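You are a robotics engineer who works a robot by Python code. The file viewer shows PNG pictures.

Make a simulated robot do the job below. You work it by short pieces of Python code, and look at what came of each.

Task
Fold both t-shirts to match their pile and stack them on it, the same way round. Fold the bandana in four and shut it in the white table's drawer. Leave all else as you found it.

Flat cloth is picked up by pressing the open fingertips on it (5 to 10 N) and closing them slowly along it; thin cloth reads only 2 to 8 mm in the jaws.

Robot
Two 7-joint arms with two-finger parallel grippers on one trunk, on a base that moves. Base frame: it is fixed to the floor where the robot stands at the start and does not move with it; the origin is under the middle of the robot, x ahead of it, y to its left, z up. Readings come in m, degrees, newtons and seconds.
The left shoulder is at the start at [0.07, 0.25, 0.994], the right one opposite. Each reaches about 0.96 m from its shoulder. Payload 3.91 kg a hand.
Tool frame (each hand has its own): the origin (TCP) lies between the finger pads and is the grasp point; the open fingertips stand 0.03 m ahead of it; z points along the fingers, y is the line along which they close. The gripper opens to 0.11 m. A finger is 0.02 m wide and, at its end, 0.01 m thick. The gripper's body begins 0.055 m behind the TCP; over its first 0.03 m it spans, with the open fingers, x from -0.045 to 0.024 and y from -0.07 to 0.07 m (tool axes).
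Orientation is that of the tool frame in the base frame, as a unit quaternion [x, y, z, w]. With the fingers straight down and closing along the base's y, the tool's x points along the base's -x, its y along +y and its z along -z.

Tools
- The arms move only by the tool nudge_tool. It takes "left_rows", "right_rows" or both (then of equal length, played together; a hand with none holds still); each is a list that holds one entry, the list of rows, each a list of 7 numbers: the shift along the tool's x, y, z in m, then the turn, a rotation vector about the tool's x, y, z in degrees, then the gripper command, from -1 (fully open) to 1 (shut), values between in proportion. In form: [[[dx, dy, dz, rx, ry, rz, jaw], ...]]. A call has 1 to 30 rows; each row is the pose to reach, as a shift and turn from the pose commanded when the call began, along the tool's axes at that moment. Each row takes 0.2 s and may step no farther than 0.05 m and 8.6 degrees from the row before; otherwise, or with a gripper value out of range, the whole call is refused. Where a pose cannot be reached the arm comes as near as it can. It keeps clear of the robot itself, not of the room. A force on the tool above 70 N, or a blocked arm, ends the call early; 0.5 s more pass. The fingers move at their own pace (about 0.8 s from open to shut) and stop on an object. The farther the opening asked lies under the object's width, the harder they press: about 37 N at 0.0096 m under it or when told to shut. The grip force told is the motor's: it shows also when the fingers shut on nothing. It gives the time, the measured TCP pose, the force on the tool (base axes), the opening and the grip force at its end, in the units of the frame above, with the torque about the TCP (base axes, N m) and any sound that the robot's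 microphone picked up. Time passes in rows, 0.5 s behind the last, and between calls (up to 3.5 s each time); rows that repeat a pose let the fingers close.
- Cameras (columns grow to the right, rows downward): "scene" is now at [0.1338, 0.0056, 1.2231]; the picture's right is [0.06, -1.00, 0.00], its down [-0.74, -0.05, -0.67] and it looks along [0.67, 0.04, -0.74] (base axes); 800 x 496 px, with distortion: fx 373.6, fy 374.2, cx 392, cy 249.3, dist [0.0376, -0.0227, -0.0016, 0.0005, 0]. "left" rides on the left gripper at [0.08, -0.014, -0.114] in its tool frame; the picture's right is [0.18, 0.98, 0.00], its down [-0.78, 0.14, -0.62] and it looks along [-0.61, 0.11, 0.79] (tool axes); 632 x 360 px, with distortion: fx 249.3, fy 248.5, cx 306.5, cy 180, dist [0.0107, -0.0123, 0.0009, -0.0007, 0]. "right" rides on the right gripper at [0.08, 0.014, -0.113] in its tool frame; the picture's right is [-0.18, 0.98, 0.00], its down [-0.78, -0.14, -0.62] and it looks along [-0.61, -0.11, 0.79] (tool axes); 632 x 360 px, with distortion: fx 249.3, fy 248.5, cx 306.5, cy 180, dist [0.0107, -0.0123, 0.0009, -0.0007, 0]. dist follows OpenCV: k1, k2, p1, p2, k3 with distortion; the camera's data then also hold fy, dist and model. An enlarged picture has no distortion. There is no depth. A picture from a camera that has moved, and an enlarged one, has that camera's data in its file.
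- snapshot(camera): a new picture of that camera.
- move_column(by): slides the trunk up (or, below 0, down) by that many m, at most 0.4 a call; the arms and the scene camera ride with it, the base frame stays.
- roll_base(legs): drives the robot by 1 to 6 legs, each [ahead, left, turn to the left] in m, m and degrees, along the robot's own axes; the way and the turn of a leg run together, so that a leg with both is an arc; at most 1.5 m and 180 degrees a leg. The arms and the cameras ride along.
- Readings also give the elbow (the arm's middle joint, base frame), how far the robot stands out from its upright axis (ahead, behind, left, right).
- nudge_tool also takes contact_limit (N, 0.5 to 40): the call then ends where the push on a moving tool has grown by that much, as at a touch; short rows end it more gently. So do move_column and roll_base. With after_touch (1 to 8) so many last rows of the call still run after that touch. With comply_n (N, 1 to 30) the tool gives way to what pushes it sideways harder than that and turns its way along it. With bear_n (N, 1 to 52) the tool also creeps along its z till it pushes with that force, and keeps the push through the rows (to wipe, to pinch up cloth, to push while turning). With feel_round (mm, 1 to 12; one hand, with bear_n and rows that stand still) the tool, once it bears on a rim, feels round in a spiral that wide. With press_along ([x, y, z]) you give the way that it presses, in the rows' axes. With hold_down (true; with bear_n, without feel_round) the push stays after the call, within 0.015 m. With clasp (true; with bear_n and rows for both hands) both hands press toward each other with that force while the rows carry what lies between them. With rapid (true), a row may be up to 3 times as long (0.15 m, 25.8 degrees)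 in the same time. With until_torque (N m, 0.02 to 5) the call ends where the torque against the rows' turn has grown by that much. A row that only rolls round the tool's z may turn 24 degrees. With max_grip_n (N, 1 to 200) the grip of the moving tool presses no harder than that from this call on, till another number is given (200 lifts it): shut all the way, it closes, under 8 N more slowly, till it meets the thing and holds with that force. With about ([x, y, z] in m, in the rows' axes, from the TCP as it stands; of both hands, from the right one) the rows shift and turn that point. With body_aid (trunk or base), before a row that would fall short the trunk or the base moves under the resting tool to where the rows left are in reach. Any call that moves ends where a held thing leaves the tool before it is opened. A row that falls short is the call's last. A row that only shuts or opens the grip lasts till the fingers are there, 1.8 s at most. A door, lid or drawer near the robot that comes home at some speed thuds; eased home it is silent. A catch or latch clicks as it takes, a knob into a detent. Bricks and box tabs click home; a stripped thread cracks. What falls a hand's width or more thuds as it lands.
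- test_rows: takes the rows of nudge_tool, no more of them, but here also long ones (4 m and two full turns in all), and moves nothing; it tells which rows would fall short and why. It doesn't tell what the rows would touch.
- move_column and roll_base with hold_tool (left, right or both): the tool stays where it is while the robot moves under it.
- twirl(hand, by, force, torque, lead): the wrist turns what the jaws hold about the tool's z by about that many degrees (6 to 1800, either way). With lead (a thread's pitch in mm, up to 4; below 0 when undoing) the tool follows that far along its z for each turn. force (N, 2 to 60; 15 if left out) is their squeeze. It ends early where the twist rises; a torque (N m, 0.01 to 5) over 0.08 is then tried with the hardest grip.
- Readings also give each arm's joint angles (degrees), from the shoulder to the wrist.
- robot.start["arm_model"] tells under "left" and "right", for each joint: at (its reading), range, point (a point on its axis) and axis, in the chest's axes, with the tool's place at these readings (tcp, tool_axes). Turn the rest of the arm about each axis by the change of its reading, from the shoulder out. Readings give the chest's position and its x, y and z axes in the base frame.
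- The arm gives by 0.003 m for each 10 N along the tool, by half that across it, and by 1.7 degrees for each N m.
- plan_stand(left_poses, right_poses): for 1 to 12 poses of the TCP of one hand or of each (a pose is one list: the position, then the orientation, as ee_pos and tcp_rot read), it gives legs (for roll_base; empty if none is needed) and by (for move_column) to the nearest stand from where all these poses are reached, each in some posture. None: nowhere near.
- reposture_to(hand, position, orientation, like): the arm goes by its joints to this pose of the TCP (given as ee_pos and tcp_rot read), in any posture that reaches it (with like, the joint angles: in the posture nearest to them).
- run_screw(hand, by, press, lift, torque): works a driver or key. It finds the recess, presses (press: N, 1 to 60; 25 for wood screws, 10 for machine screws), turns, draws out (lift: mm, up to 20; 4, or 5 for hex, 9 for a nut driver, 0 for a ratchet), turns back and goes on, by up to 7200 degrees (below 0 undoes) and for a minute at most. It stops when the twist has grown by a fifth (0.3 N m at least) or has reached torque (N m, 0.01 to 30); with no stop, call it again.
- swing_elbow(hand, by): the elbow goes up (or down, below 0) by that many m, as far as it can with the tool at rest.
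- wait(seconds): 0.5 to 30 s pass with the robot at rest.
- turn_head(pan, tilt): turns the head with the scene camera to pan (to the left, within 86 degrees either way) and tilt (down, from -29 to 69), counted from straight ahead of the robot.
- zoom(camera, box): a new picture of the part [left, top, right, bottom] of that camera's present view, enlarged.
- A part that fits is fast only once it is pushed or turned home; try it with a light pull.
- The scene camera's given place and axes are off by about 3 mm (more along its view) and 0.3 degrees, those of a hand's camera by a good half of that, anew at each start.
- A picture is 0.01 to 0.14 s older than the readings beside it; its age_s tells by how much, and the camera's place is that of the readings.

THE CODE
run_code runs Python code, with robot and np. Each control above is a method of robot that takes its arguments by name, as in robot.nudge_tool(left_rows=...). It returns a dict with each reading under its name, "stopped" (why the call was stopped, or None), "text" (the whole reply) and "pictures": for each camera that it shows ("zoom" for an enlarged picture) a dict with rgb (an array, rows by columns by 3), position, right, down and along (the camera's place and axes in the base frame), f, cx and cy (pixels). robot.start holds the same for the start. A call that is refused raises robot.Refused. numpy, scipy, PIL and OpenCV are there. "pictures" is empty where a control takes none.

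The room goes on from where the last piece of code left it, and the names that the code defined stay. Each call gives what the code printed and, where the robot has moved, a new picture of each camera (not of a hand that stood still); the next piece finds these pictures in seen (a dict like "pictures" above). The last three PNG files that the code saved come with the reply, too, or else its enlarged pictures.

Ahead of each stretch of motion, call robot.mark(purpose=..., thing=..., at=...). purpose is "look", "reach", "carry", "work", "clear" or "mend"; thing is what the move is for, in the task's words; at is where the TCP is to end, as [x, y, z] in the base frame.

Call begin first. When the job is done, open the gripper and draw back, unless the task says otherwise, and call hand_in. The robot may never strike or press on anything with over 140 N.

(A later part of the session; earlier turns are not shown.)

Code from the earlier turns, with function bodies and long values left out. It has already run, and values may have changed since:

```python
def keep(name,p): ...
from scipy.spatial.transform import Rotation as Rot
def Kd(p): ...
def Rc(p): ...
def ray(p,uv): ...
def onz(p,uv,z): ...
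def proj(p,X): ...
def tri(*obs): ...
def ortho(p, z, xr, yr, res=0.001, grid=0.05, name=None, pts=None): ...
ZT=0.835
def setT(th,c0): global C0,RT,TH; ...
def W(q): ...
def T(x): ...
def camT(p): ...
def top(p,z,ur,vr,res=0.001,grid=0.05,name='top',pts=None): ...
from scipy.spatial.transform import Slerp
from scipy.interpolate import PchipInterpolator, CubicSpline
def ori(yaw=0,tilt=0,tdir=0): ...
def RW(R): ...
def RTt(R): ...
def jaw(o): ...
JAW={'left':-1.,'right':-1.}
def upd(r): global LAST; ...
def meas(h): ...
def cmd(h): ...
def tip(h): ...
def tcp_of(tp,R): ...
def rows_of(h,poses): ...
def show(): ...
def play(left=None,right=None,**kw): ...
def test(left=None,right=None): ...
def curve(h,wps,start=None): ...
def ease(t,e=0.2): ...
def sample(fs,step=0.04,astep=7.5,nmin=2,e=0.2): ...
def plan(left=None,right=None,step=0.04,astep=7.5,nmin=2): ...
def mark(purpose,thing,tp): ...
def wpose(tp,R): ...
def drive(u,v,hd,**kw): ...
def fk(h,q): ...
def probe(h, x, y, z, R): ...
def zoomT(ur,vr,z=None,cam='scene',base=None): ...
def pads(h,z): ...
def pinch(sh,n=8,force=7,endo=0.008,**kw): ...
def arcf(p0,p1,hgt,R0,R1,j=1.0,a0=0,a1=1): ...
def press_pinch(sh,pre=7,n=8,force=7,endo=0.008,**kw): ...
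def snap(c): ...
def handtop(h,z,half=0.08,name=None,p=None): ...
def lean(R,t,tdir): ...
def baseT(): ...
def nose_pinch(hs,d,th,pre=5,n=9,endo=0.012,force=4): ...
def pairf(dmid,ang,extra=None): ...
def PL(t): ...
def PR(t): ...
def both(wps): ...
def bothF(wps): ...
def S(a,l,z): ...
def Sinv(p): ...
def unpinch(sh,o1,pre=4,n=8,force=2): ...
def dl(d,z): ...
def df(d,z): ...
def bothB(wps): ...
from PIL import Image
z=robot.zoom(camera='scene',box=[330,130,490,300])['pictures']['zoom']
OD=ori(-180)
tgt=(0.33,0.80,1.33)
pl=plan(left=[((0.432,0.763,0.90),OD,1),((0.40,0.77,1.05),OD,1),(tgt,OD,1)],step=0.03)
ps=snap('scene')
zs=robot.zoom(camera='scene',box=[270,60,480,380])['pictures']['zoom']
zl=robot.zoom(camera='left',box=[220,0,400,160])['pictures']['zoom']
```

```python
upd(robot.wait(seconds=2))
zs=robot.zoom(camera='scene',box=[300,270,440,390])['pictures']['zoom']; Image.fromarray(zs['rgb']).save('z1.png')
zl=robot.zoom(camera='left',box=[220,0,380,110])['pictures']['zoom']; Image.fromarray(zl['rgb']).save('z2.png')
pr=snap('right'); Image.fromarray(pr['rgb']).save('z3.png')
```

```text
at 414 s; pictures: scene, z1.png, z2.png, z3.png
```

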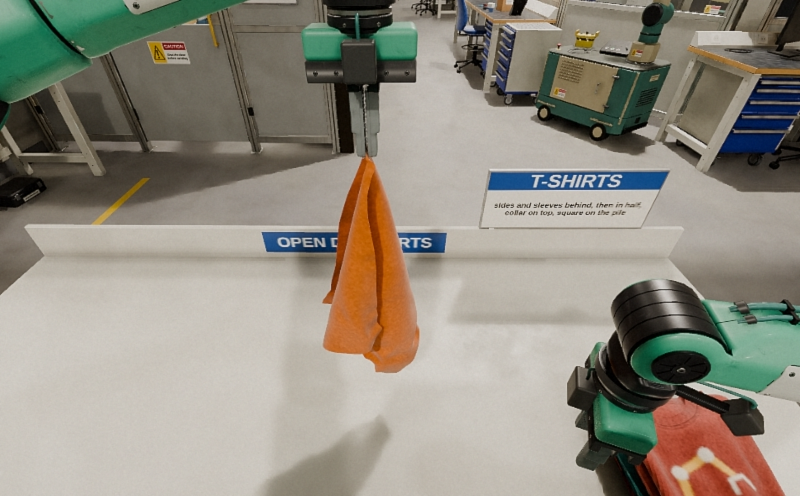

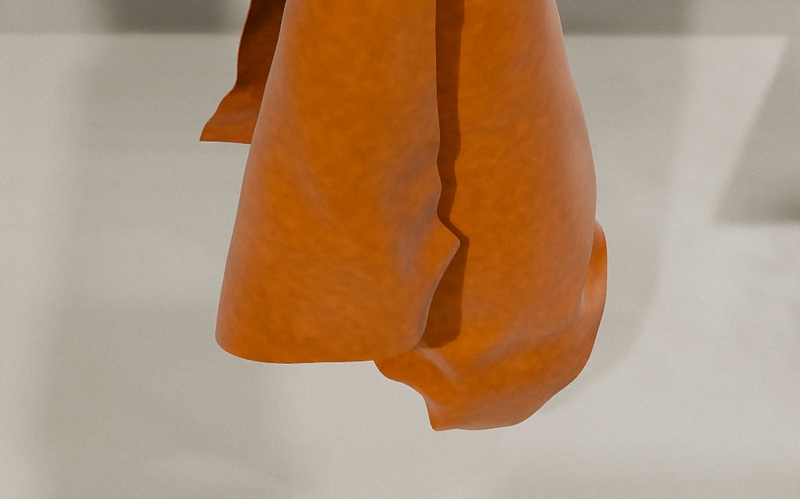

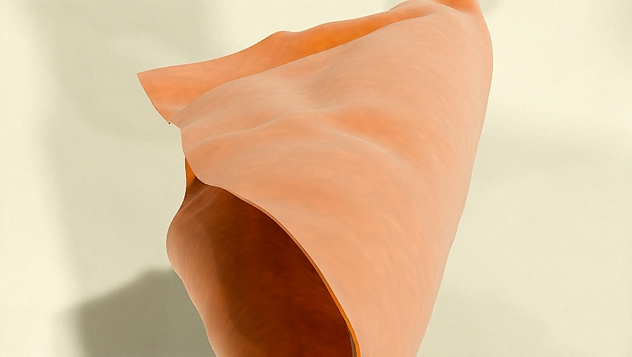

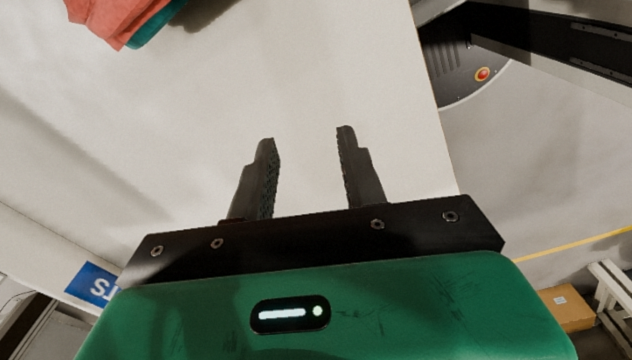

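```python
P=tip('left')
x=tri((zs,(200,141)),(zl,(137,73))); print(x)
xf=T(x[0] if isinstance(x,tuple) else x); print('far corner',xf,np.linalg.norm(xf-P))
def rayT(p,uv):
    c=camT(p); a=onz(c,uv,0.0); o=np.array(c['position']); d=a-o; return o,d/np.linalg.norm(d)
def onsph(p,uv,C,r):
    o,d=rayT(p,uv); b=d@(C-o); q=b*b-((C-o)@(C-o)-r*r)
    return (o+d*(b-np.sqrt(q)),o+d*(b+np.sqrt(q))) if q>0 else ('none',o+d*b,np.linalg.norm(o+d*b-C))
for r_ in (0.31,0.32,0.33,0.34):
    print(r_,'near',onsph(zs,(460,243),P,r_),'far',onsph(zs,(200,141),P,r_))
for r_ in (0.45,0.47): print('bottom',onsph(zs,(434,430),P,r_))
print(camT(zs)['position'])
```

```text
(array([0.8312412 , 0.65089149, 1.0471814 ]), [0.0008, 0.0008])
far corner [0.3530865  0.89465113 1.0471814 ] 0.2976086821294029
0.31 near (array([0.02562061, 0.77694054, 1.37544674]), array([0.32421277, 0.78865685, 1.01889872])) far (array([0.02737607, 0.80523861, 1.39014725]), array([0.36353338, 0.89831165, 1.03627395]))
0.32 near (array([0.0171679 , 0.77660887, 1.3855401 ]), array([0.33266549, 0.78898852, 1.00880537])) far (array([0.0190066 , 0.80292133, 1.3989578 ]), array([0.37190285, 0.90062893, 1.02746339]))
0.33 near (array([0.00889731, 0.77628435, 1.39541599]), array([0.34093608, 0.78931305, 0.99892948])) far (array([0.01076853, 0.80064043, 1.40763002]), array([0.38014092, 0.90290983, 1.01879117]))
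0.34 near (array([7.82885356e-04, 7.75965948e-01, 1.40510539e+00]), array([0.3490505 , 0.78963145, 0.98924007])) far (array([0.00264504, 0.79839124, 1.41618164]), array([0.38826442, 0.90515901, 1.01023955]))
bottom (array([-0.0829797 ,  0.77295653,  1.50247862]), array([0.33075433, 0.80278994, 0.87860713]))
bottom (array([-0.09612511,  0.77200864,  1.52230066]), array([0.34389974, 0.80373783, 0.8587851 ]))
[-0.09141616  0.7723482   1.5152    ]
at 414 s; pictures: none, as the robot has not moved
```

```python
for h in ('left','right'):
    print(h,[j['range'] for j in robot.start['arm_model'][h]['joints']] if 'joints' in robot.start['arm_model'][h] else robot.start['arm_model'][h].keys())
def RG(tilt,az): # fingers toward azimuth az (deg from +u), tilt from vertical, closing level
    return ori(az,tilt,az)
for tilt,az in((75,80),(65,80),(85,80)):
    R=RG(tilt,az); print(R.apply([0,0,1]).round(2),R.apply([0,1,0]).round(2),R.apply([1,0,0]).round(2))
    pl=plan(right=[((0.265,0.67,1.05),R,jaw(0.04)),((0.29,0.80,1.03),R,None)]); test(**pl)
```

```text
left dict_keys(['at', 'range', 'point', 'axis', 'slides', 'tcp', 'tool_axes'])
right dict_keys(['at', 'range', 'point', 'axis', 'slides', 'tcp', 'tool_axes'])
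[ 0.17  0.95 -0.26] [-0.98  0.17  0.  ] [-0.04 -0.25 -0.97]
every row is in reach
[ 0.16  0.89 -0.42] [-0.98  0.17  0.  ] [-0.07 -0.42 -0.91]
every row is in reach
[ 0.17  0.98 -0.09] [-0.98  0.17  0.  ] [-0.02 -0.09 -1.  ]
every row is in reach
at 415 s; pictures: scene
```

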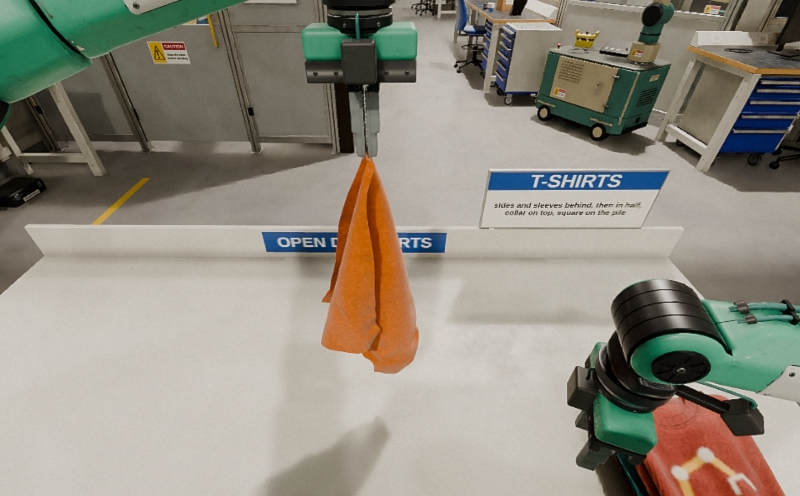

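```python
print(robot.start['arm_model']['left']['range'],robot.start['arm_model']['right']['range'])
R=RG(72,75)
mark('mend','bandana',(0.255,0.67,1.06))
pl=plan(right=[((0.20,0.60,1.06),lean(ori(73),36,75),None),((0.255,0.67,1.06),R,jaw(0.035))])
r=test(**pl)
if 'every row' in r['text']:
    play(**pl); show()
```

```text
[[-66.0, 170.0], [-23.0, 147.0], [-147.0, 147.0], [2.0, 144.0], [-164.0, 164.0], [-115.0, 115.0], [-172.0, 172.0]] [[-66.0, 170.0], [-23.0, 147.0], [-147.0, 147.0], [2.0, 144.0], [-164.0, 164.0], [-115.0, 115.0], [-172.0, 172.0]]
every row is in reach
left tip [0.3312 0.8003 1.3286] z [-0. -0. -1.] y [ 0. -1.  0.] F [-0.1 -0.2 -0.2] open 0.002 grip 37.2 q [117.3, 17.6, -86.4, 82.2, 114.9, -104.3, -111.5] elb [0.18 1.13 1.45]
right tip [0.254  0.6712 1.0592] z [ 0.24  0.92 -0.32] y [-0.97  0.25 -0.  ] F [-1.7  1.6  0.5] open 0.036 grip 0.1 q [47.3, 65.1, -65.3, 125.6, 113.6, -23.7, -49.3] elb [-0.02  0.17  1.15]
t 417.9 stopped None base [-0.237  0.772] 0.4 chest z 1.2709
at 418 s; pictures: scene, right
```

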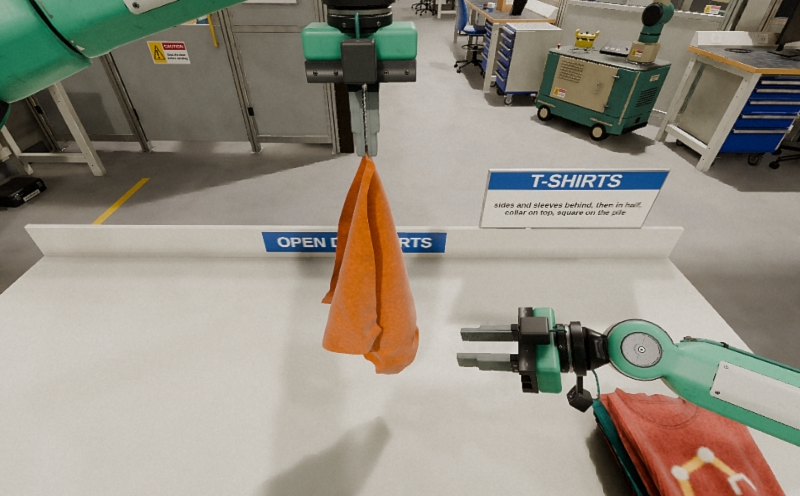

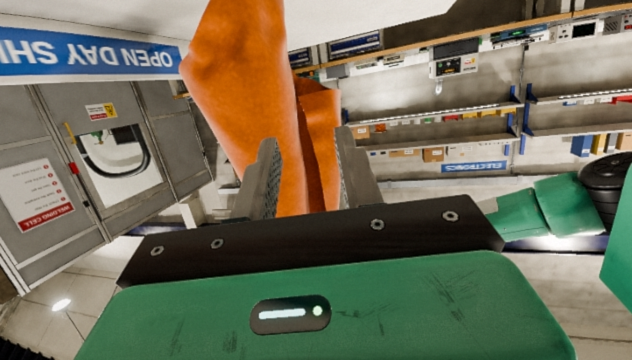

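```python
zr=robot.zoom(camera='right',box=[230,60,400,220])['pictures']['zoom']; Image.fromarray(zr['rgb']).save('z2.png')
zs=robot.zoom(camera='scene',box=[300,270,440,390])['pictures']['zoom']; Image.fromarray(zs['rgb']).save('z1.png')
o,d=rayT(zs,(460,243))
for t_ in np.arange(0.54,0.70,0.02):
    X=o+d*t_; print(X.round(3),np.linalg.norm(X-tip('left')).round(3),proj(camT(zr),[X]).round(0))
```

```text
[0.255 0.786 1.101] 0.24 [[378. 217.]]
[0.268 0.786 1.086] 0.251 [[349. 189.]]
[0.281 0.787 1.07 ] 0.263 [[321. 162.]]
[0.294 0.787 1.055] 0.276 [[292. 134.]]
[0.307 0.788 1.04 ] 0.29 [[263. 106.]]
[0.319 0.788 1.024] 0.305 [[234.  79.]]
[0.332 0.789 1.009] 0.32 [[205.  51.]]
[0.345 0.789 0.994] 0.335 [[176.  23.]]
at 418 s; pictures: z2.png, z1.png
```

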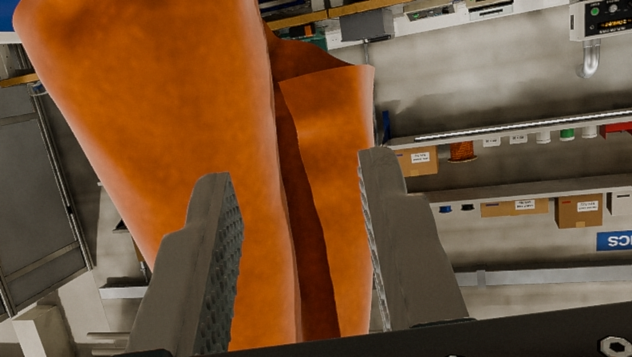

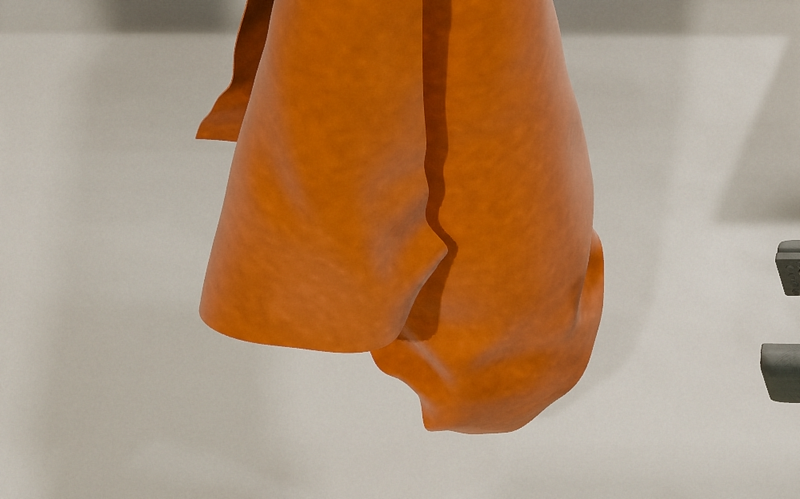

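```python
P=tip('left')
def match(uvr,curve_s):
    best=None
    C=np.array(curve_s,float); pts=np.concatenate([np.linspace(C[i],C[i+1],20) for i in range(len(C)-1)])
    for q in pts:
        X,e=tri((zr,uvr),(zs,tuple(q)))
        if best is None or e[0]<best[0]: best=(e[0],T(X),q)
    return best
edge_s=[(424,0),(424,100),(428,180),(428,220),(447,250),(425,290),(405,325),(395,345),(370,352),(300,348),(215,332),(200,312)]
for uvr in[(278,82),(290,115),(305,165),(325,240),(340,335),(320,72),(372,66)]:
    e,X,q=match(uvr,edge_s); print(uvr,e,X.round(3),q.round(0),np.linalg.norm(X-P).round(3))
# bulk outline rays at v=0.77..0.79
for uvr in[(272,82),(279,165),(293,240),(300,335)]:
    o,d=rayT(zr,uvr); print(uvr,[(o+d*(v-o[1])/d[1]).round(3) for v in(0.76,0.79,0.82)])
```

```text
(278, 82) 0.0 [0.3   0.798 1.03 ] [434. 273.] 0.301
(290, 115) 0.0002 [0.295 0.793 1.046] [445. 254.] 0.285
(305, 165) 0.0 [0.293 0.799 1.073] [428. 212.] 0.258
(325, 240) 0.0002 [0.289 0.798 1.115] [426. 142.] 0.218
(340, 335) 0.0002 [0.289 0.798 1.174] [424.  16.] 0.161
(320, 72) 0.0001 [0.28  0.807 1.028] [409. 318.] 0.305
(372, 66) 0.0013 [0.262 0.846 1.031] [300. 348.] 0.309
(272, 82) [array([0.289, 0.76 , 1.029]), array([0.3  , 0.79 , 1.029]), array([0.311, 0.82 , 1.029])]
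(279, 165) [array([0.293, 0.76 , 1.065]), array([0.304, 0.79 , 1.07 ]), array([0.316, 0.82 , 1.075])]
(293, 240) [array([0.292, 0.76 , 1.102]), array([0.304, 0.79 , 1.111]), array([0.316, 0.82 , 1.12 ])]
(300, 335) [array([0.298, 0.76 , 1.154]), array([0.311, 0.79 , 1.169]), array([0.323, 0.82 , 1.185])]
at 418 s; pictures: none, as the robot has not moved
```

```python
RGa=RG(74,72); yv=RGa.apply([0,1,0]); oo=0.052
def FF(u,v,z,o=oo): return np.array([u,v,z])+yv*o/2
wps=[(FF(0.284,0.745,1.10),RGa,jaw(oo)),(FF(0.296,0.775,1.11),RGa,None),(FF(0.307,0.80,1.11),RGa,None),(FF(0.311,0.822,1.108),RGa,None)]
mark('mend','bandana',wps[-1][0])
pl=plan(right=wps,step=0.012)
r=test(**pl)
if 'every row' in r['text']:
    play(**pl); show()
zr=robot.zoom(camera='right',box=[220,60,420,230])['pictures']['zoom']; Image.fromarray(zr['rgb']).save('z2.png')
zs=robot.zoom(camera='scene',box=[300,220,460,390])['pictures']['zoom']; Image.fromarray(zs['rgb']).save('z1.png')
```

```text
every row is in reach
left tip [0.3311 0.801  1.3288] z [-0. -0. -1.] y [ 0. -1.  0.] F [-0.3 -0.3 -0.1] open 0.002 grip 36.9 q [117.3, 17.6, -86.4, 82.4, 114.9, -104.3, -111.4] elb [0.18 1.13 1.45]
right tip [0.287  0.8308 1.1083] z [ 0.3   0.92 -0.27] y [-0.95  0.31  0.  ] F [-1.9  1.6  0.4] open 0.052 grip 0.1 q [57.8, 40.3, -70.1, 122.4, 60.0, -26.9, 8.5] elb [0.11 0.28 1.11]
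t 422.1 stopped None base [-0.237  0.772] 0.4 chest z 1.2714
at 423 s; pictures: scene, right, z2.png, z1.png
```

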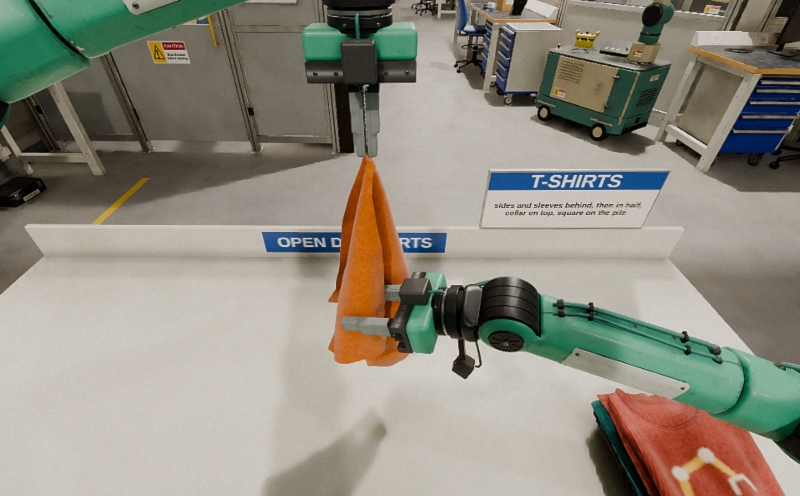

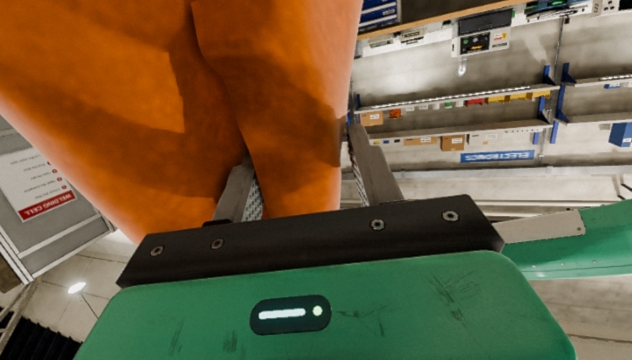

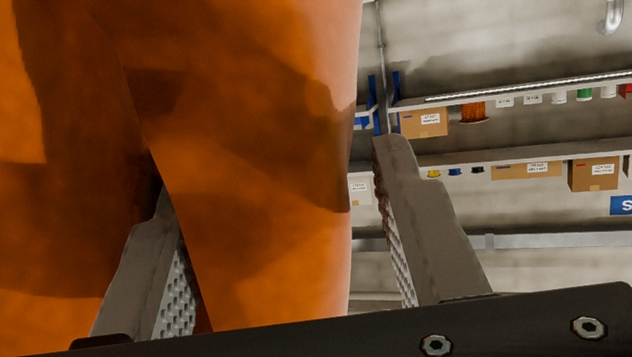

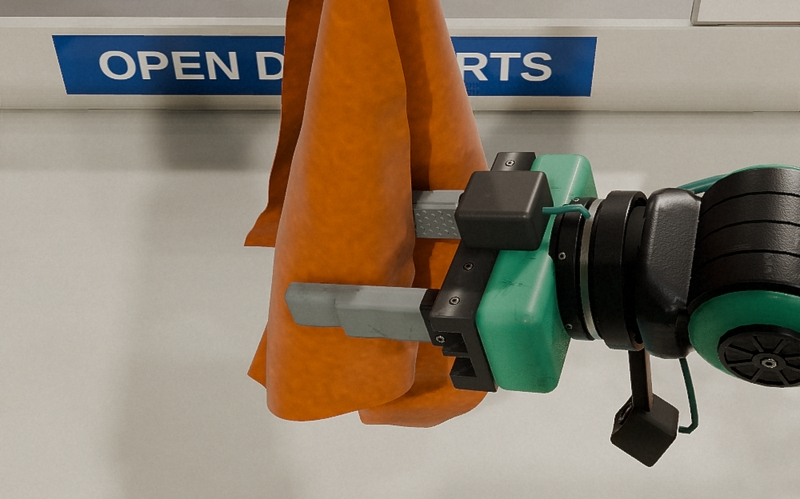

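```python
zr=robot.zoom(camera='right',box=[130,0,400,160])['pictures']['zoom']; Image.fromarray(zr['rgb']).save('z2.png')
zs=robot.zoom(camera='scene',box=[320,280,430,380])['pictures']['zoom']; Image.fromarray(zs['rgb']).save('z1.png')
```

```text
at 425 s; pictures: z2.png, z1.png
```

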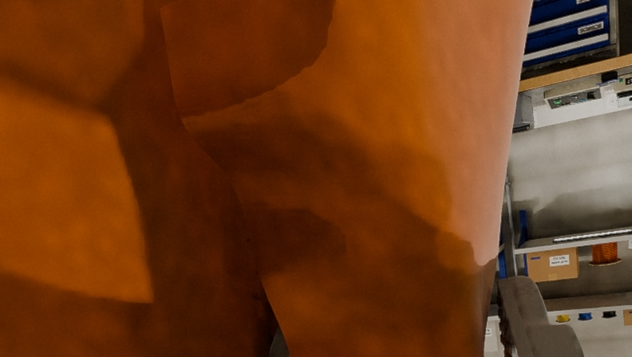

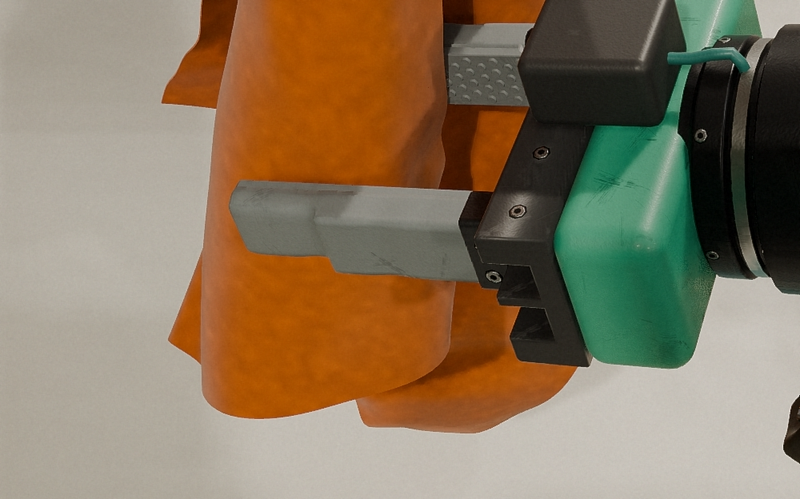

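```python
edge_s=[(443,0),(446,100),(444,160),(444,190),(455,285),(450,345),(420,375),(360,397),(260,418),(205,400)]
for uvr in[(160,8),(182,115),(232,180),(262,280)]:
    e,X,q=match(uvr,edge_s); print(uvr,e,X.round(3),q.round(0),np.linalg.norm(X-P).round(3))
print(tip('right')-yv*oo/2)
```

```text
(160, 8) 0.0 [0.307 0.787 1.031] [452. 260.] 0.299
(182, 115) 0.0001 [0.311 0.789 1.049] [447. 215.] 0.281
(232, 180) 0.0 [0.303 0.788 1.063] [446. 205.] 0.267
(262, 280) 0.0 [0.302 0.789 1.084] [444. 160.] 0.246
[0.31176611 0.82279646 1.10828181]
at 425 s; pictures: none, as the robot has not moved
```

```python
F2=np.array([0.311,0.816,1.048])
mark('mend','bandana',F2)
pl=plan(right=[(FF(*F2),RGa,None)],step=0.012)
p,R,j=pl['right'][-1]
L=[]
for i in range(1,7):
    oi=oo+(0.006-oo)*i/6
    L.append((p-yv*(oo-oi)/2*0.7,R,jaw(oi)))
L+=[(L[-1][0],R,1.0)]*3
play(right=pl['right']+L); show()
zr=robot.zoom(camera='right',box=[220,60,420,230])['pictures']['zoom']; Image.fromarray(zr['rgb']).save('z2.png')
zs=robot.zoom(camera='scene',box=[300,240,460,400])['pictures']['zoom']; Image.fromarray(zs['rgb']).save('z1.png')
```

```text
left tip [0.3311 0.8009 1.3288] z [-0. -0. -1.] y [ 0. -1.  0.] F [-0.3 -0.4  0.2] open 0.002 grip 36.9 q [117.3, 17.6, -86.4, 82.4, 114.9, -104.3, -111.4] elb [0.18 1.13 1.45]
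right tip [0.3007 0.8194 1.0479] z [ 0.3   0.91 -0.28] y [-0.95  0.31  0.  ] F [-1.9  1.5  0.6] open 0.002 grip 36.9 q [55.3, 41.7, -75.3, 117.5, 62.6, -19.2, 0.6] elb [0.1  0.27 1.1 ]
t 428.5 stopped None base [-0.237  0.772] 0.4 chest z 1.2714
at 429 s; pictures: scene, right, z2.png, z1.png
```

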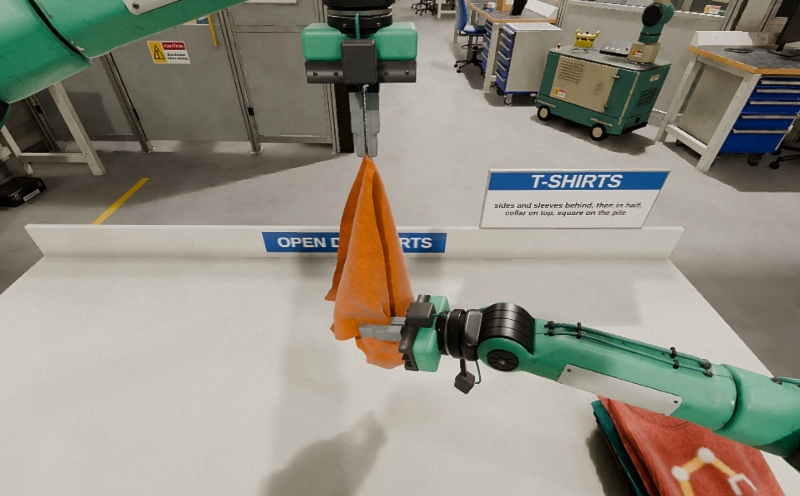

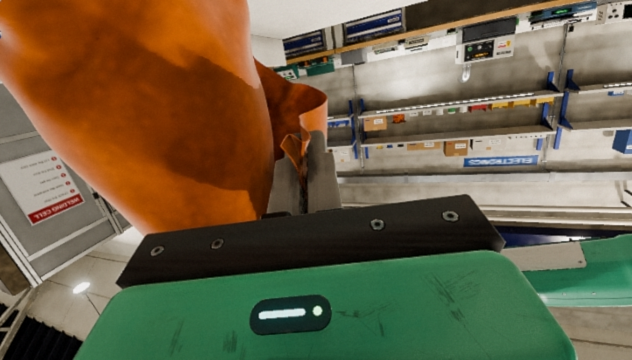

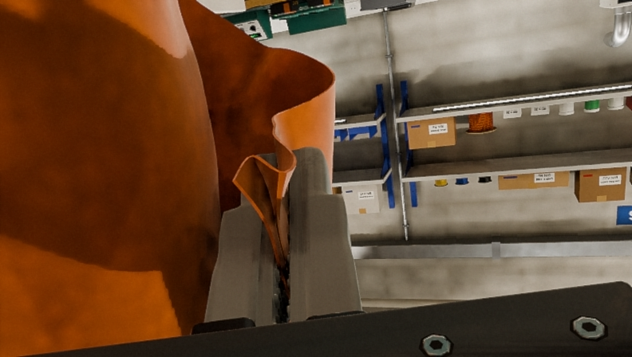

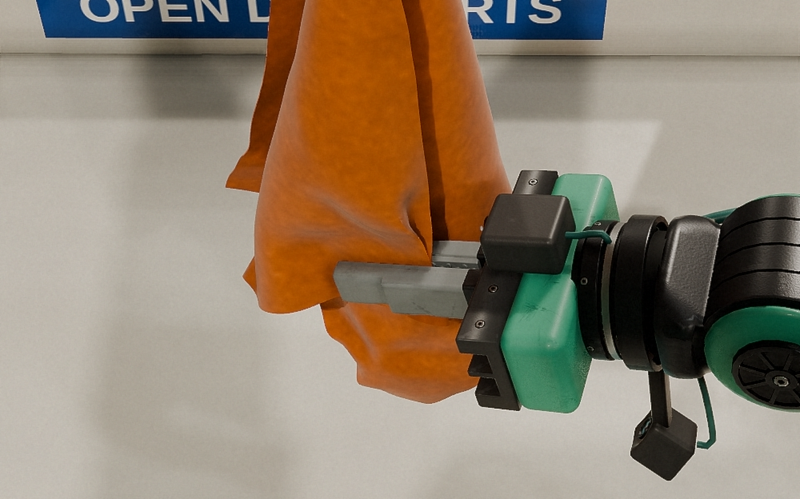

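```python
pL0,RL0=tip('left'),cmd('left')[1]; pR0,RR0=tip('right'),cmd('right')[1]
pL0=cmd('left')[0]+RL0.apply([0,0,0.03]); pR0=cmd('right')[0]+RR0.apply([0,0,0.03])
vc=0.78; sep=0.275
pL1=np.array([0.22,vc+sep/2,1.21]); pR1=np.array([0.22,vc-sep/2,1.205])
RL1=ori(-135); RR1=ori(90,6,90)
m0=(pL0+pR0)/2; m1=(pL1+pR1)/2; d0=pL0-pR0; d1=pL1-pR1
def dd(t):
    # direction swings in the v-z plane, right hand passing in front of the bulk
    a=d0/np.linalg.norm(d0); b=d1/np.linalg.norm(d1); om=np.arccos(a@b)
    d=(np.sin((1-t)*om)*a+np.sin(t*om)*b)/np.sin(om)+np.array([0.35*np.sin(np.pi*t)*(1-t),0,0]); d/=np.linalg.norm(d)
    return d*(np.linalg.norm(d0)*(1-t)+np.linalg.norm(d1)*t-0.012*np.sin(np.pi*t))
def mm(t): return m0+(m1-m0)*t+np.array([0,0,0.02*np.sin(np.pi*t)])
sL=Slerp([0,1],Rot.concatenate([RL0,RL1])); sR=Slerp([0,1],Rot.concatenate([RR0,RR1]))
fL=lambda t:(tcp_of(mm(t)+dd(t)/2,sL(t)),sL(t),1.0)
fR=lambda t:(tcp_of(mm(t)-dd(t)/2,sR(t)),sR(t),1.0)
pl=plan(left=fL,right=fR,step=0.025,astep=5)
print(len(pl['left']))
for t_ in(0,0.25,0.5,0.75,1): print((mm(t_)+dd(t_)/2).round(3),(mm(t_)-dd(t_)/2).round(3))
r=test(**pl)
if 'every row' in r['text']:
    mark('mend','bandana',pR1)
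    play(**pl); show()
```

```text
18
[0.331 0.801 1.329] [0.301 0.819 1.048]
[0.33  0.846 1.331] [0.254 0.759 1.084]
[0.301 0.883 1.313] [0.235 0.707 1.123]
[0.258 0.909 1.271] [0.23  0.666 1.162]
[0.22  0.918 1.21 ] [0.22  0.643 1.205]
every row is in reach
left tip [0.2198 0.9173 1.2094] z [ 0.  0. -1.] y [ 0.71 -0.71  0.  ] F [ 0.  -0.3  0. ] open 0.002 grip 37.1 q [119.5, 41.0, -97.6, 119.2, 114.8, -89.8, -58.8] elb [0.11 1.27 1.42]
right tip [0.2204 0.6419 1.205 ] z [ 0.    0.11 -0.99] y [-1.   -0.01 -0.  ] F [-0.4 -0.2 -0.2] open 0.002 grip 37.2 q [102.8, 43.1, -79.0, 120.4, 109.2, -95.9, -9.8] elb [0.14 0.27 1.34]
t 433.6 stopped None base [-0.237  0.772] 0.4 chest z 1.2712
at 434 s; pictures: scene, right, left
```

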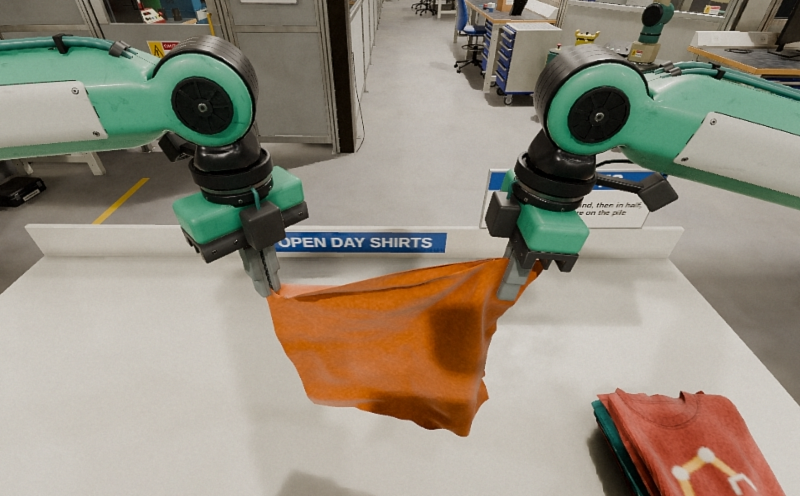

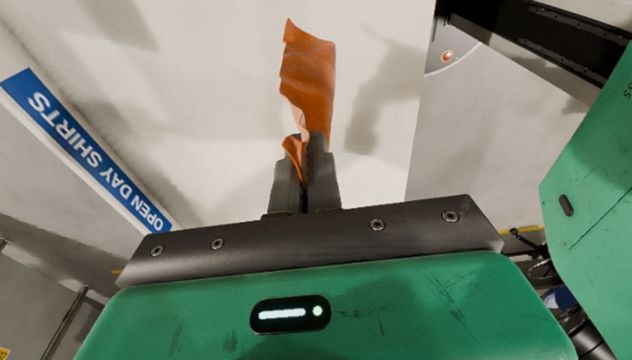

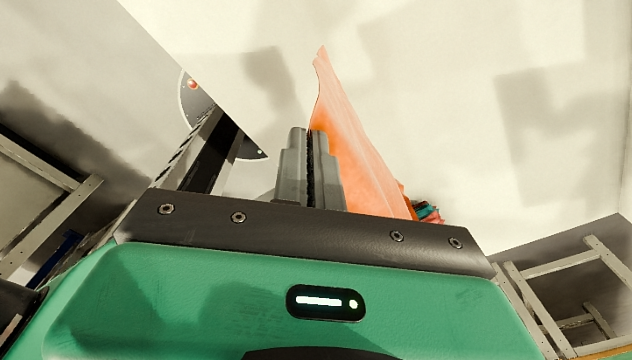

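```python
zs=robot.zoom(camera='scene',box=[240,230,580,450])['pictures']['zoom']; Image.fromarray(zs['rgb']).save('z1.png')
ps=snap('scene'); pr=snap('right'); pl_=snap('left')
def onu(p,uv,u):
    o,d=rayT(p,uv); return o+d*(u-o[0])/d[0]
for uv in[(270,293),(505,258),(541,265),(312,402),(467,436),(488,395),(400,417)]:
    print(uv,onu(ps,uv,0.22).round(3))
X,e=tri((ps,(467,436)),(pr,(335,42))); print(T(X),e)
X,e=tri((ps,(467,436)),(pr,(288,17))); print(T(X),e)
X,e=tri((ps,(488,398)),(pr,(288,17))); print(T(X),e)
X,e=tri((ps,(312,402)),(pl_,(323,45))); print(T(X),e)
zr=robot.zoom(camera='right',box=[220,0,400,200])['pictures']['zoom']; Image.fromarray(zr['rgb']).save('z2.png')
```

```text
(270, 293) [0.22  0.918 1.205]
(505, 258) [0.22  0.655 1.259]
(541, 265) [0.22  0.614 1.25 ]
(312, 402) [0.22  0.9   0.969]
(467, 436) [0.22  0.647 0.864]
(488, 395) [0.22  0.631 0.992]
(400, 417) [0.22  0.763 0.925]
[0.17878191 0.66115386 0.94560529] [0.003, 0.003]
[0.24473022 0.63926178 0.81518064] [0.0019, 0.0019]
[0.23767483 0.6189285  0.94992809] [0.0028, 0.0028]
[0.24596335 0.9103066  0.92367721] [0.0005, 0.0005]
at 435 s; pictures: z1.png, z2.png
```

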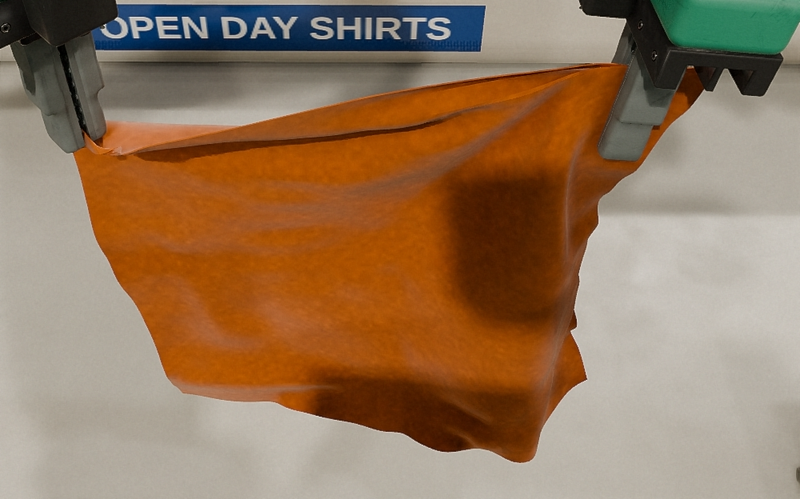

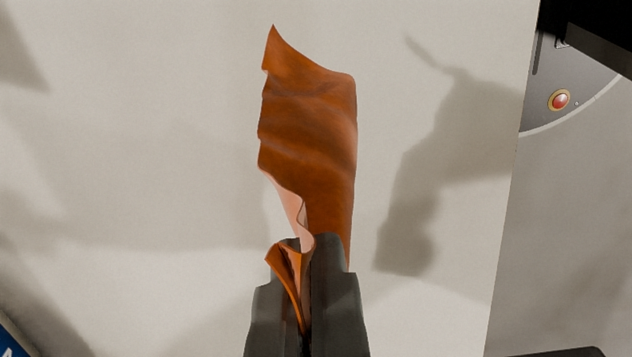

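```python
def LAY(u,z,k,dur):
    return ([u,vc+sep/2,z],lean(ori(-135),25*k,0),1.0),([u+dur,vc-sep/2,z-0.022*(1-k)-0.002],lean(RR1,44*k,0),1.0)
W_=[LAY(0.40,1.20,0,0),LAY(0.505,1.17,0,0),LAY(0.49,1.125,0.1,0),LAY(0.41,1.05,0.35,0.005),LAY(0.31,0.96,0.65,0.012),LAY(0.22,0.885,0.9,0.018),LAY(0.16,0.853,1,0.02)]
# one common parameter for both hands
def pair_curve(W_):
    S=[[ (cmd(h)[0]+cmd(h)[1].apply([0,0,0.03]),cmd(h)[1],JAW[h]) for h in('left','right')]]+[[(np.array(p,float),R,j) for p,R,j in w] for w in W_]
    d=[max(max(np.linalg.norm(b[k][0]-a[k][0]),(a[k][1].inv()*b[k][1]).magnitude()*0.2) for k in(0,1)) for a,b in zip(S,S[1:])]
    s=np.r_[0,np.cumsum(np.maximum(d,1e-3))]; s/=s[-1]
    def mk(k):
        fp=PchipInterpolator(s,np.array([l[k][0] for l in S])); fr=Slerp(s,Rot.concatenate([l[k][1] for l in S])); js=[l[k][2] for l in S]
        def f(t):
            t=float(np.clip(t,0,1)); R=fr(t); return tcp_of(fp(t),R),R,float(np.interp(t,s,js))
        return f
    return dict(left=mk(0),right=mk(1))
pl=plan(**pair_curve(W_),step=0.034,astep=6); print(len(pl['left']))
r=test(**pl)
if 'every row' in r['text']:
    mark('mend','bandana',W_[-1][1][0])
    play(**pl); upd(robot.turn_head(pan=0,tilt=58)); show()
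    top(snap('scene'),ZT+0.003,(0.05,0.6),(0.5,1.05),name='top')
```

```text
36
every row is in reach
left tip [0.1604 0.9174 0.8521] z [ 0.42 -0.   -0.91] y [ 0.64 -0.71  0.3 ] F [ 0.1 -0.4  0.2] open 0.002 grip 37.2 q [79.4, 35.7, -125.7, 134.9, 27.7, -78.3, -18.9] elb [0.16 1.25 1.2 ]
right tip [0.1805 0.643  0.8497] z [ 0.69  0.11 -0.72] y [-0.72 -0.   -0.69] F [-0.8  0.9 -1. ] open 0.002 grip 37.6 q [56.7, 43.1, -113.0, 134.3, -5.2, -84.0, 16.9] elb [0.09 0.26 1.1 ]
t 445.5 stopped None base [-0.237  0.772] 0.4 chest z 1.2713
at 445 s; pictures: scene, right, left, top.png
```

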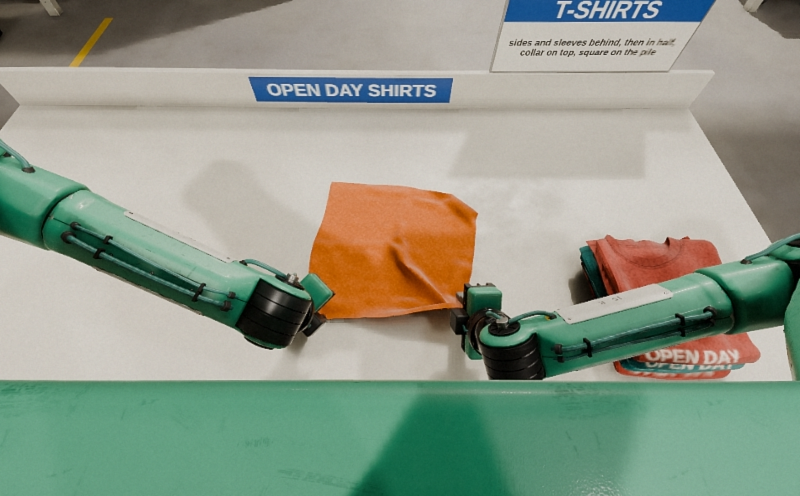

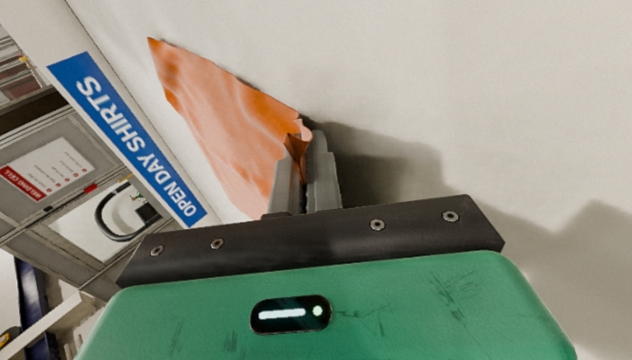

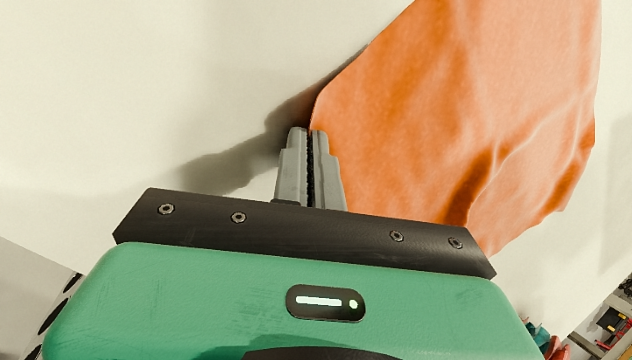

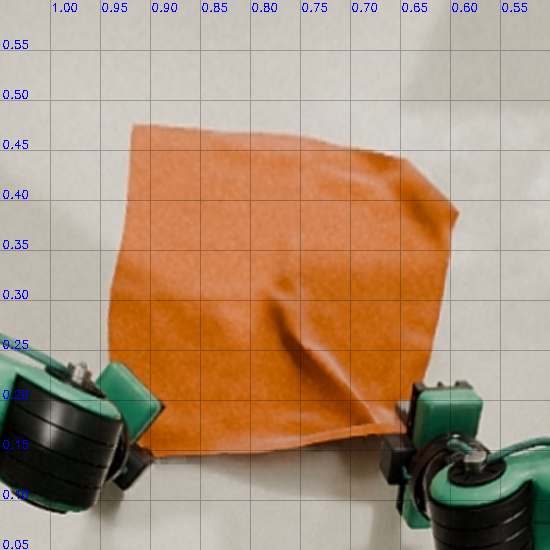

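```python
JAW['left']=jaw(0.006); JAW['right']=jaw(0.006)
tl=cmd('left')[0]+cmd('left')[1].apply([0,0,0.03]); tr=cmd('right')[0]+cmd('right')[1].apply([0,0,0.03])
Rl,Rr=cmd('left')[1],cmd('right')[1]
hold=dict(left=[(cmd('left')[0],Rl,jaw(o)) for o in(0.016,0.028,0.03)],right=[(cmd('right')[0],Rr,jaw(o)) for o in(0.014,0.02,0.022)])
JAW['left']=jaw(0.03); JAW['right']=jaw(0.022)
W_=[((tl+[-0.005,0.005,0.025],Rl,jaw(0.03)),(tr+[-0.032,-0.008,0.014],Rr,jaw(0.022))),
    ((tl+[0.0,0.02,0.06],lean(ori(-125),18,0),jaw(0.035)),(tr+[-0.065,-0.018,0.045],Rr,jaw(0.026))),
    (([0.22,0.955,0.935],lean(ori(-105),8,0),jaw(0.042)),([0.17,0.60,0.935],lean(ori(90),22,0),jaw(0.042))),
    (([0.30,0.945,0.92],ori(-95),jaw(0.045)),([0.275,0.60,0.92],ori(85),jaw(0.045)))]
pl=plan(**pair_curve(W_),step=0.025,astep=6); print(len(pl['left']))
pl={h:hold[h]+pl[h] for h in pl}
r=test(**pl)
if 'every row' in r['text']:
    mark('clear','bandana',W_[-1][1][0])
    play(**pl); show()
    top(zoomT((0.08,0.52),(0.55,1.0)),ZT+0.003,(0.05,0.55),(0.52,1.02),res=0.0007,name='top')
```

```text
17
right hand would fall short: row 9, 10, 11, 12, 13, 14 (row 9: joint 4 at its end (1 is at the shoulder); short by 0.016 m and 1.0 degrees; another posture of the arm reaches the last pose; with body_aid the robot looks for a place from which the rows are in reach)
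at 445 s; pictures: scene
```

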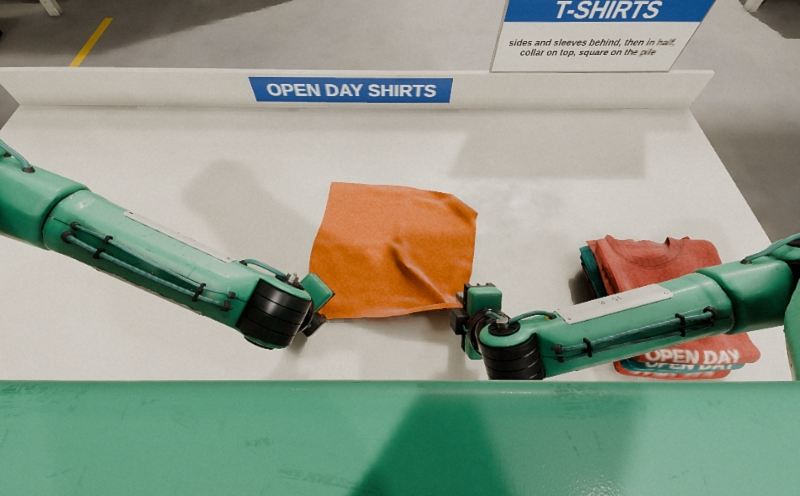

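```python
W_=[((tl+[-0.005,0.005,0.025],Rl,jaw(0.03)),(tr+[-0.030,-0.008,0.008],lean(RR1,38,0),jaw(0.022))),
    ((tl+[0.0,0.02,0.06],lean(ori(-125),18,0),jaw(0.035)),(tr+[-0.060,-0.022,0.028],lean(RR1,22,0),jaw(0.026))),
    (([0.22,0.955,0.935],lean(ori(-105),8,0),jaw(0.042)),([0.16,0.585,0.92],lean(ori(90),10,0),jaw(0.042))),
    (([0.30,0.945,0.92],ori(-95),jaw(0.045)),([0.275,0.60,0.92],ori(85),jaw(0.045)))]
pl=plan(**pair_curve(W_),step=0.025,astep=6); print(len(pl['left']))
pl={h:hold[h]+pl[h] for h in pl}
r=test(**pl)
if 'every row' in r['text']:
    mark('clear','bandana',W_[-1][1][0])
    play(**pl); show()
    top(zoomT((0.08,0.52),(0.55,1.0)),ZT+0.003,(0.05,0.55),(0.52,1.02),res=0.0007,name='top')
```

```text
17
every row is in reach
left tip [0.3    0.9452 0.9199] z [ 0. -0. -1.] y [ 1.   -0.09  0.  ] F [-0.  -0.6  0.2] open 0.0449 grip 0.2 q [89.2, 39.8, -109.1, 108.3, 82.7, -71.5, -25.5] elb [0.15 1.27 1.26]
right tip [0.2749 0.5997 0.9207] z [ 0.01 -0.   -1.  ] y [-1.    0.09 -0.01] F [-0.2 -0.5  0.3] open 0.0456 grip 0.0 q [78.2, 44.0, -96.0, 113.6, 75.7, -80.5, -13.5] elb [0.13 0.26 1.21]
t 450.3 stopped None base [-0.237  0.772] 0.4 chest z 1.2716
at 450 s; pictures: scene, right, left, top.png
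```

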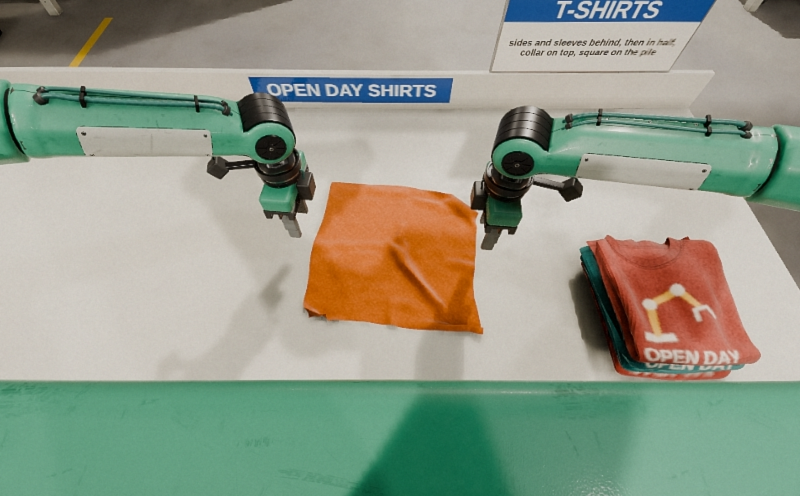

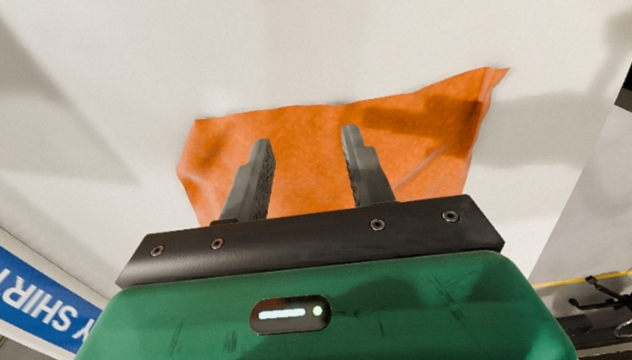

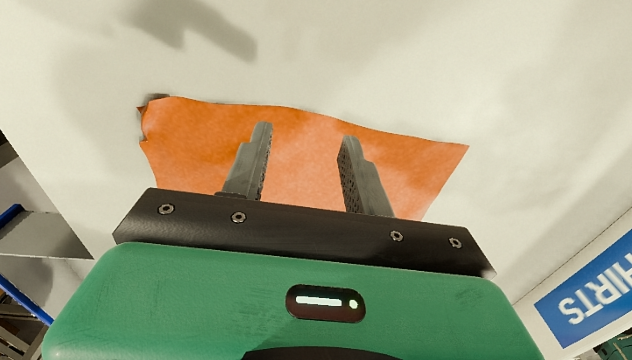

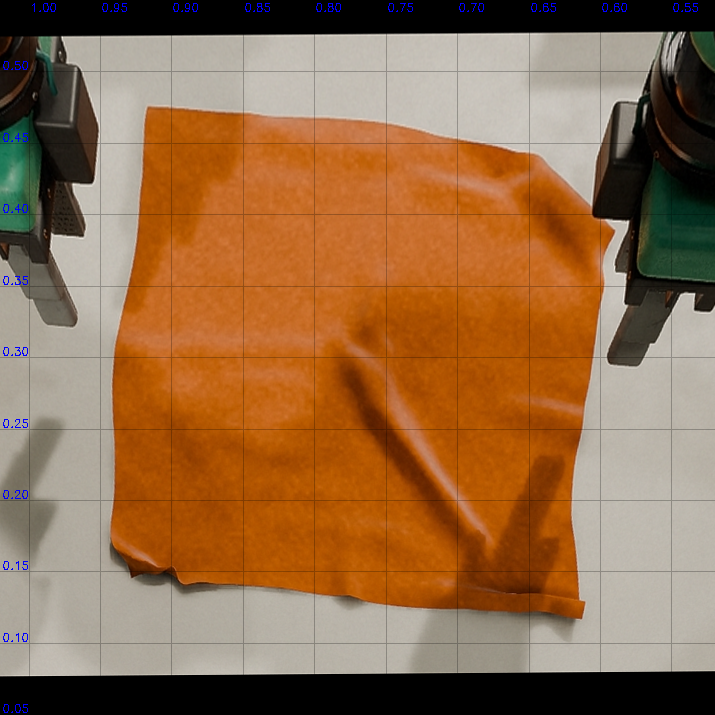

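```python
z1=zoomT((0.10,0.22),(0.58,0.97)); Image.fromarray(z1['rgb']).save('z1.png')
handtop('left',ZT+0.003,half=0.2,name='hl'); handtop('right',ZT+0.003,half=0.2,name='hr')
```

```text
at 450 s; pictures: z1.png, hl.png, hr.png
```

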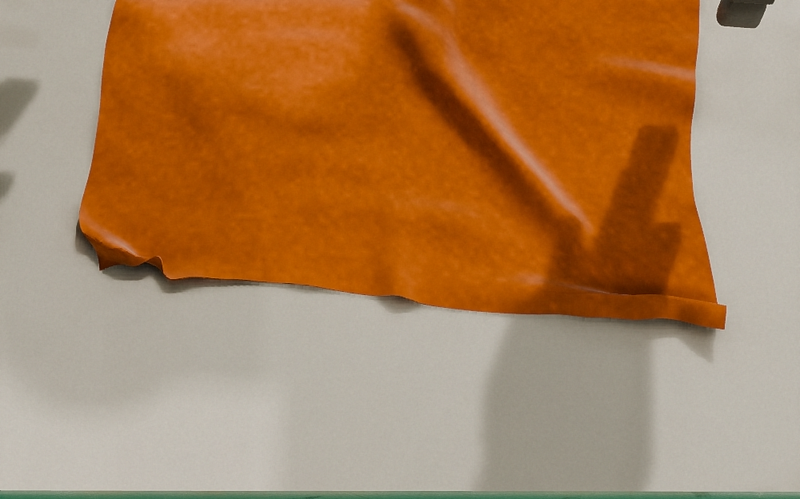

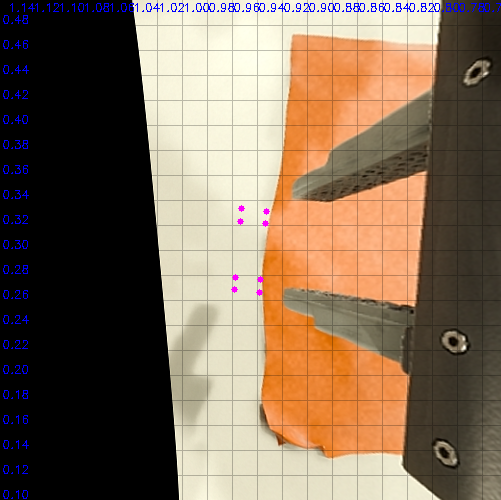

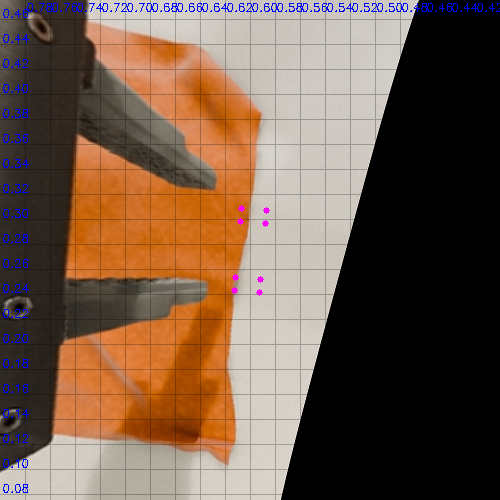

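```python
RLp,RRp=ori(-97),ori(81)
pl=plan(left=[((0.311,0.918,0.875),RLp,jaw(0.042)),((0.311,0.9145,0.851),RLp,None)],right=[((0.281,0.620,0.872),RRp,jaw(0.042)),((0.281,0.6235,0.847),RRp,None)],step=0.02)
r=test(**pl)
if 'every row' in r['text']:
    mark('reach','bandana',(0.281,0.6235,0.84))
    play(**pl)
    handtop('left',ZT+0.003,half=0.06,name='hl'); handtop('right',ZT+0.003,half=0.06,name='hr'); show()
```

```text
every row is in reach
left tip [0.3107 0.9147 0.851 ] z [-0.  0. -1.] y [ 0.99 -0.12 -0.  ] F [-0.2 -0.6  0.7] open 0.0422 grip 0.1 q [82.9, 33.0, -111.1, 100.6, 78.7, -66.8, -25.9] elb [0.18 1.23 1.22]
right tip [0.2808 0.6235 0.8466] z [-0.  0. -1.] y [-0.99  0.16  0.  ] F [-0.3 -0.6  0.6] open 0.0425 grip 0.1 q [71.3, 38.7, -97.9, 106.3, 70.1, -75.7, -9.6] elb [0.15 0.29 1.17]
t 452.1 stopped None base [-0.237  0.772] 0.4 chest z 1.2724
at 452 s; pictures: scene, right, left, hl.png, hr.png
```

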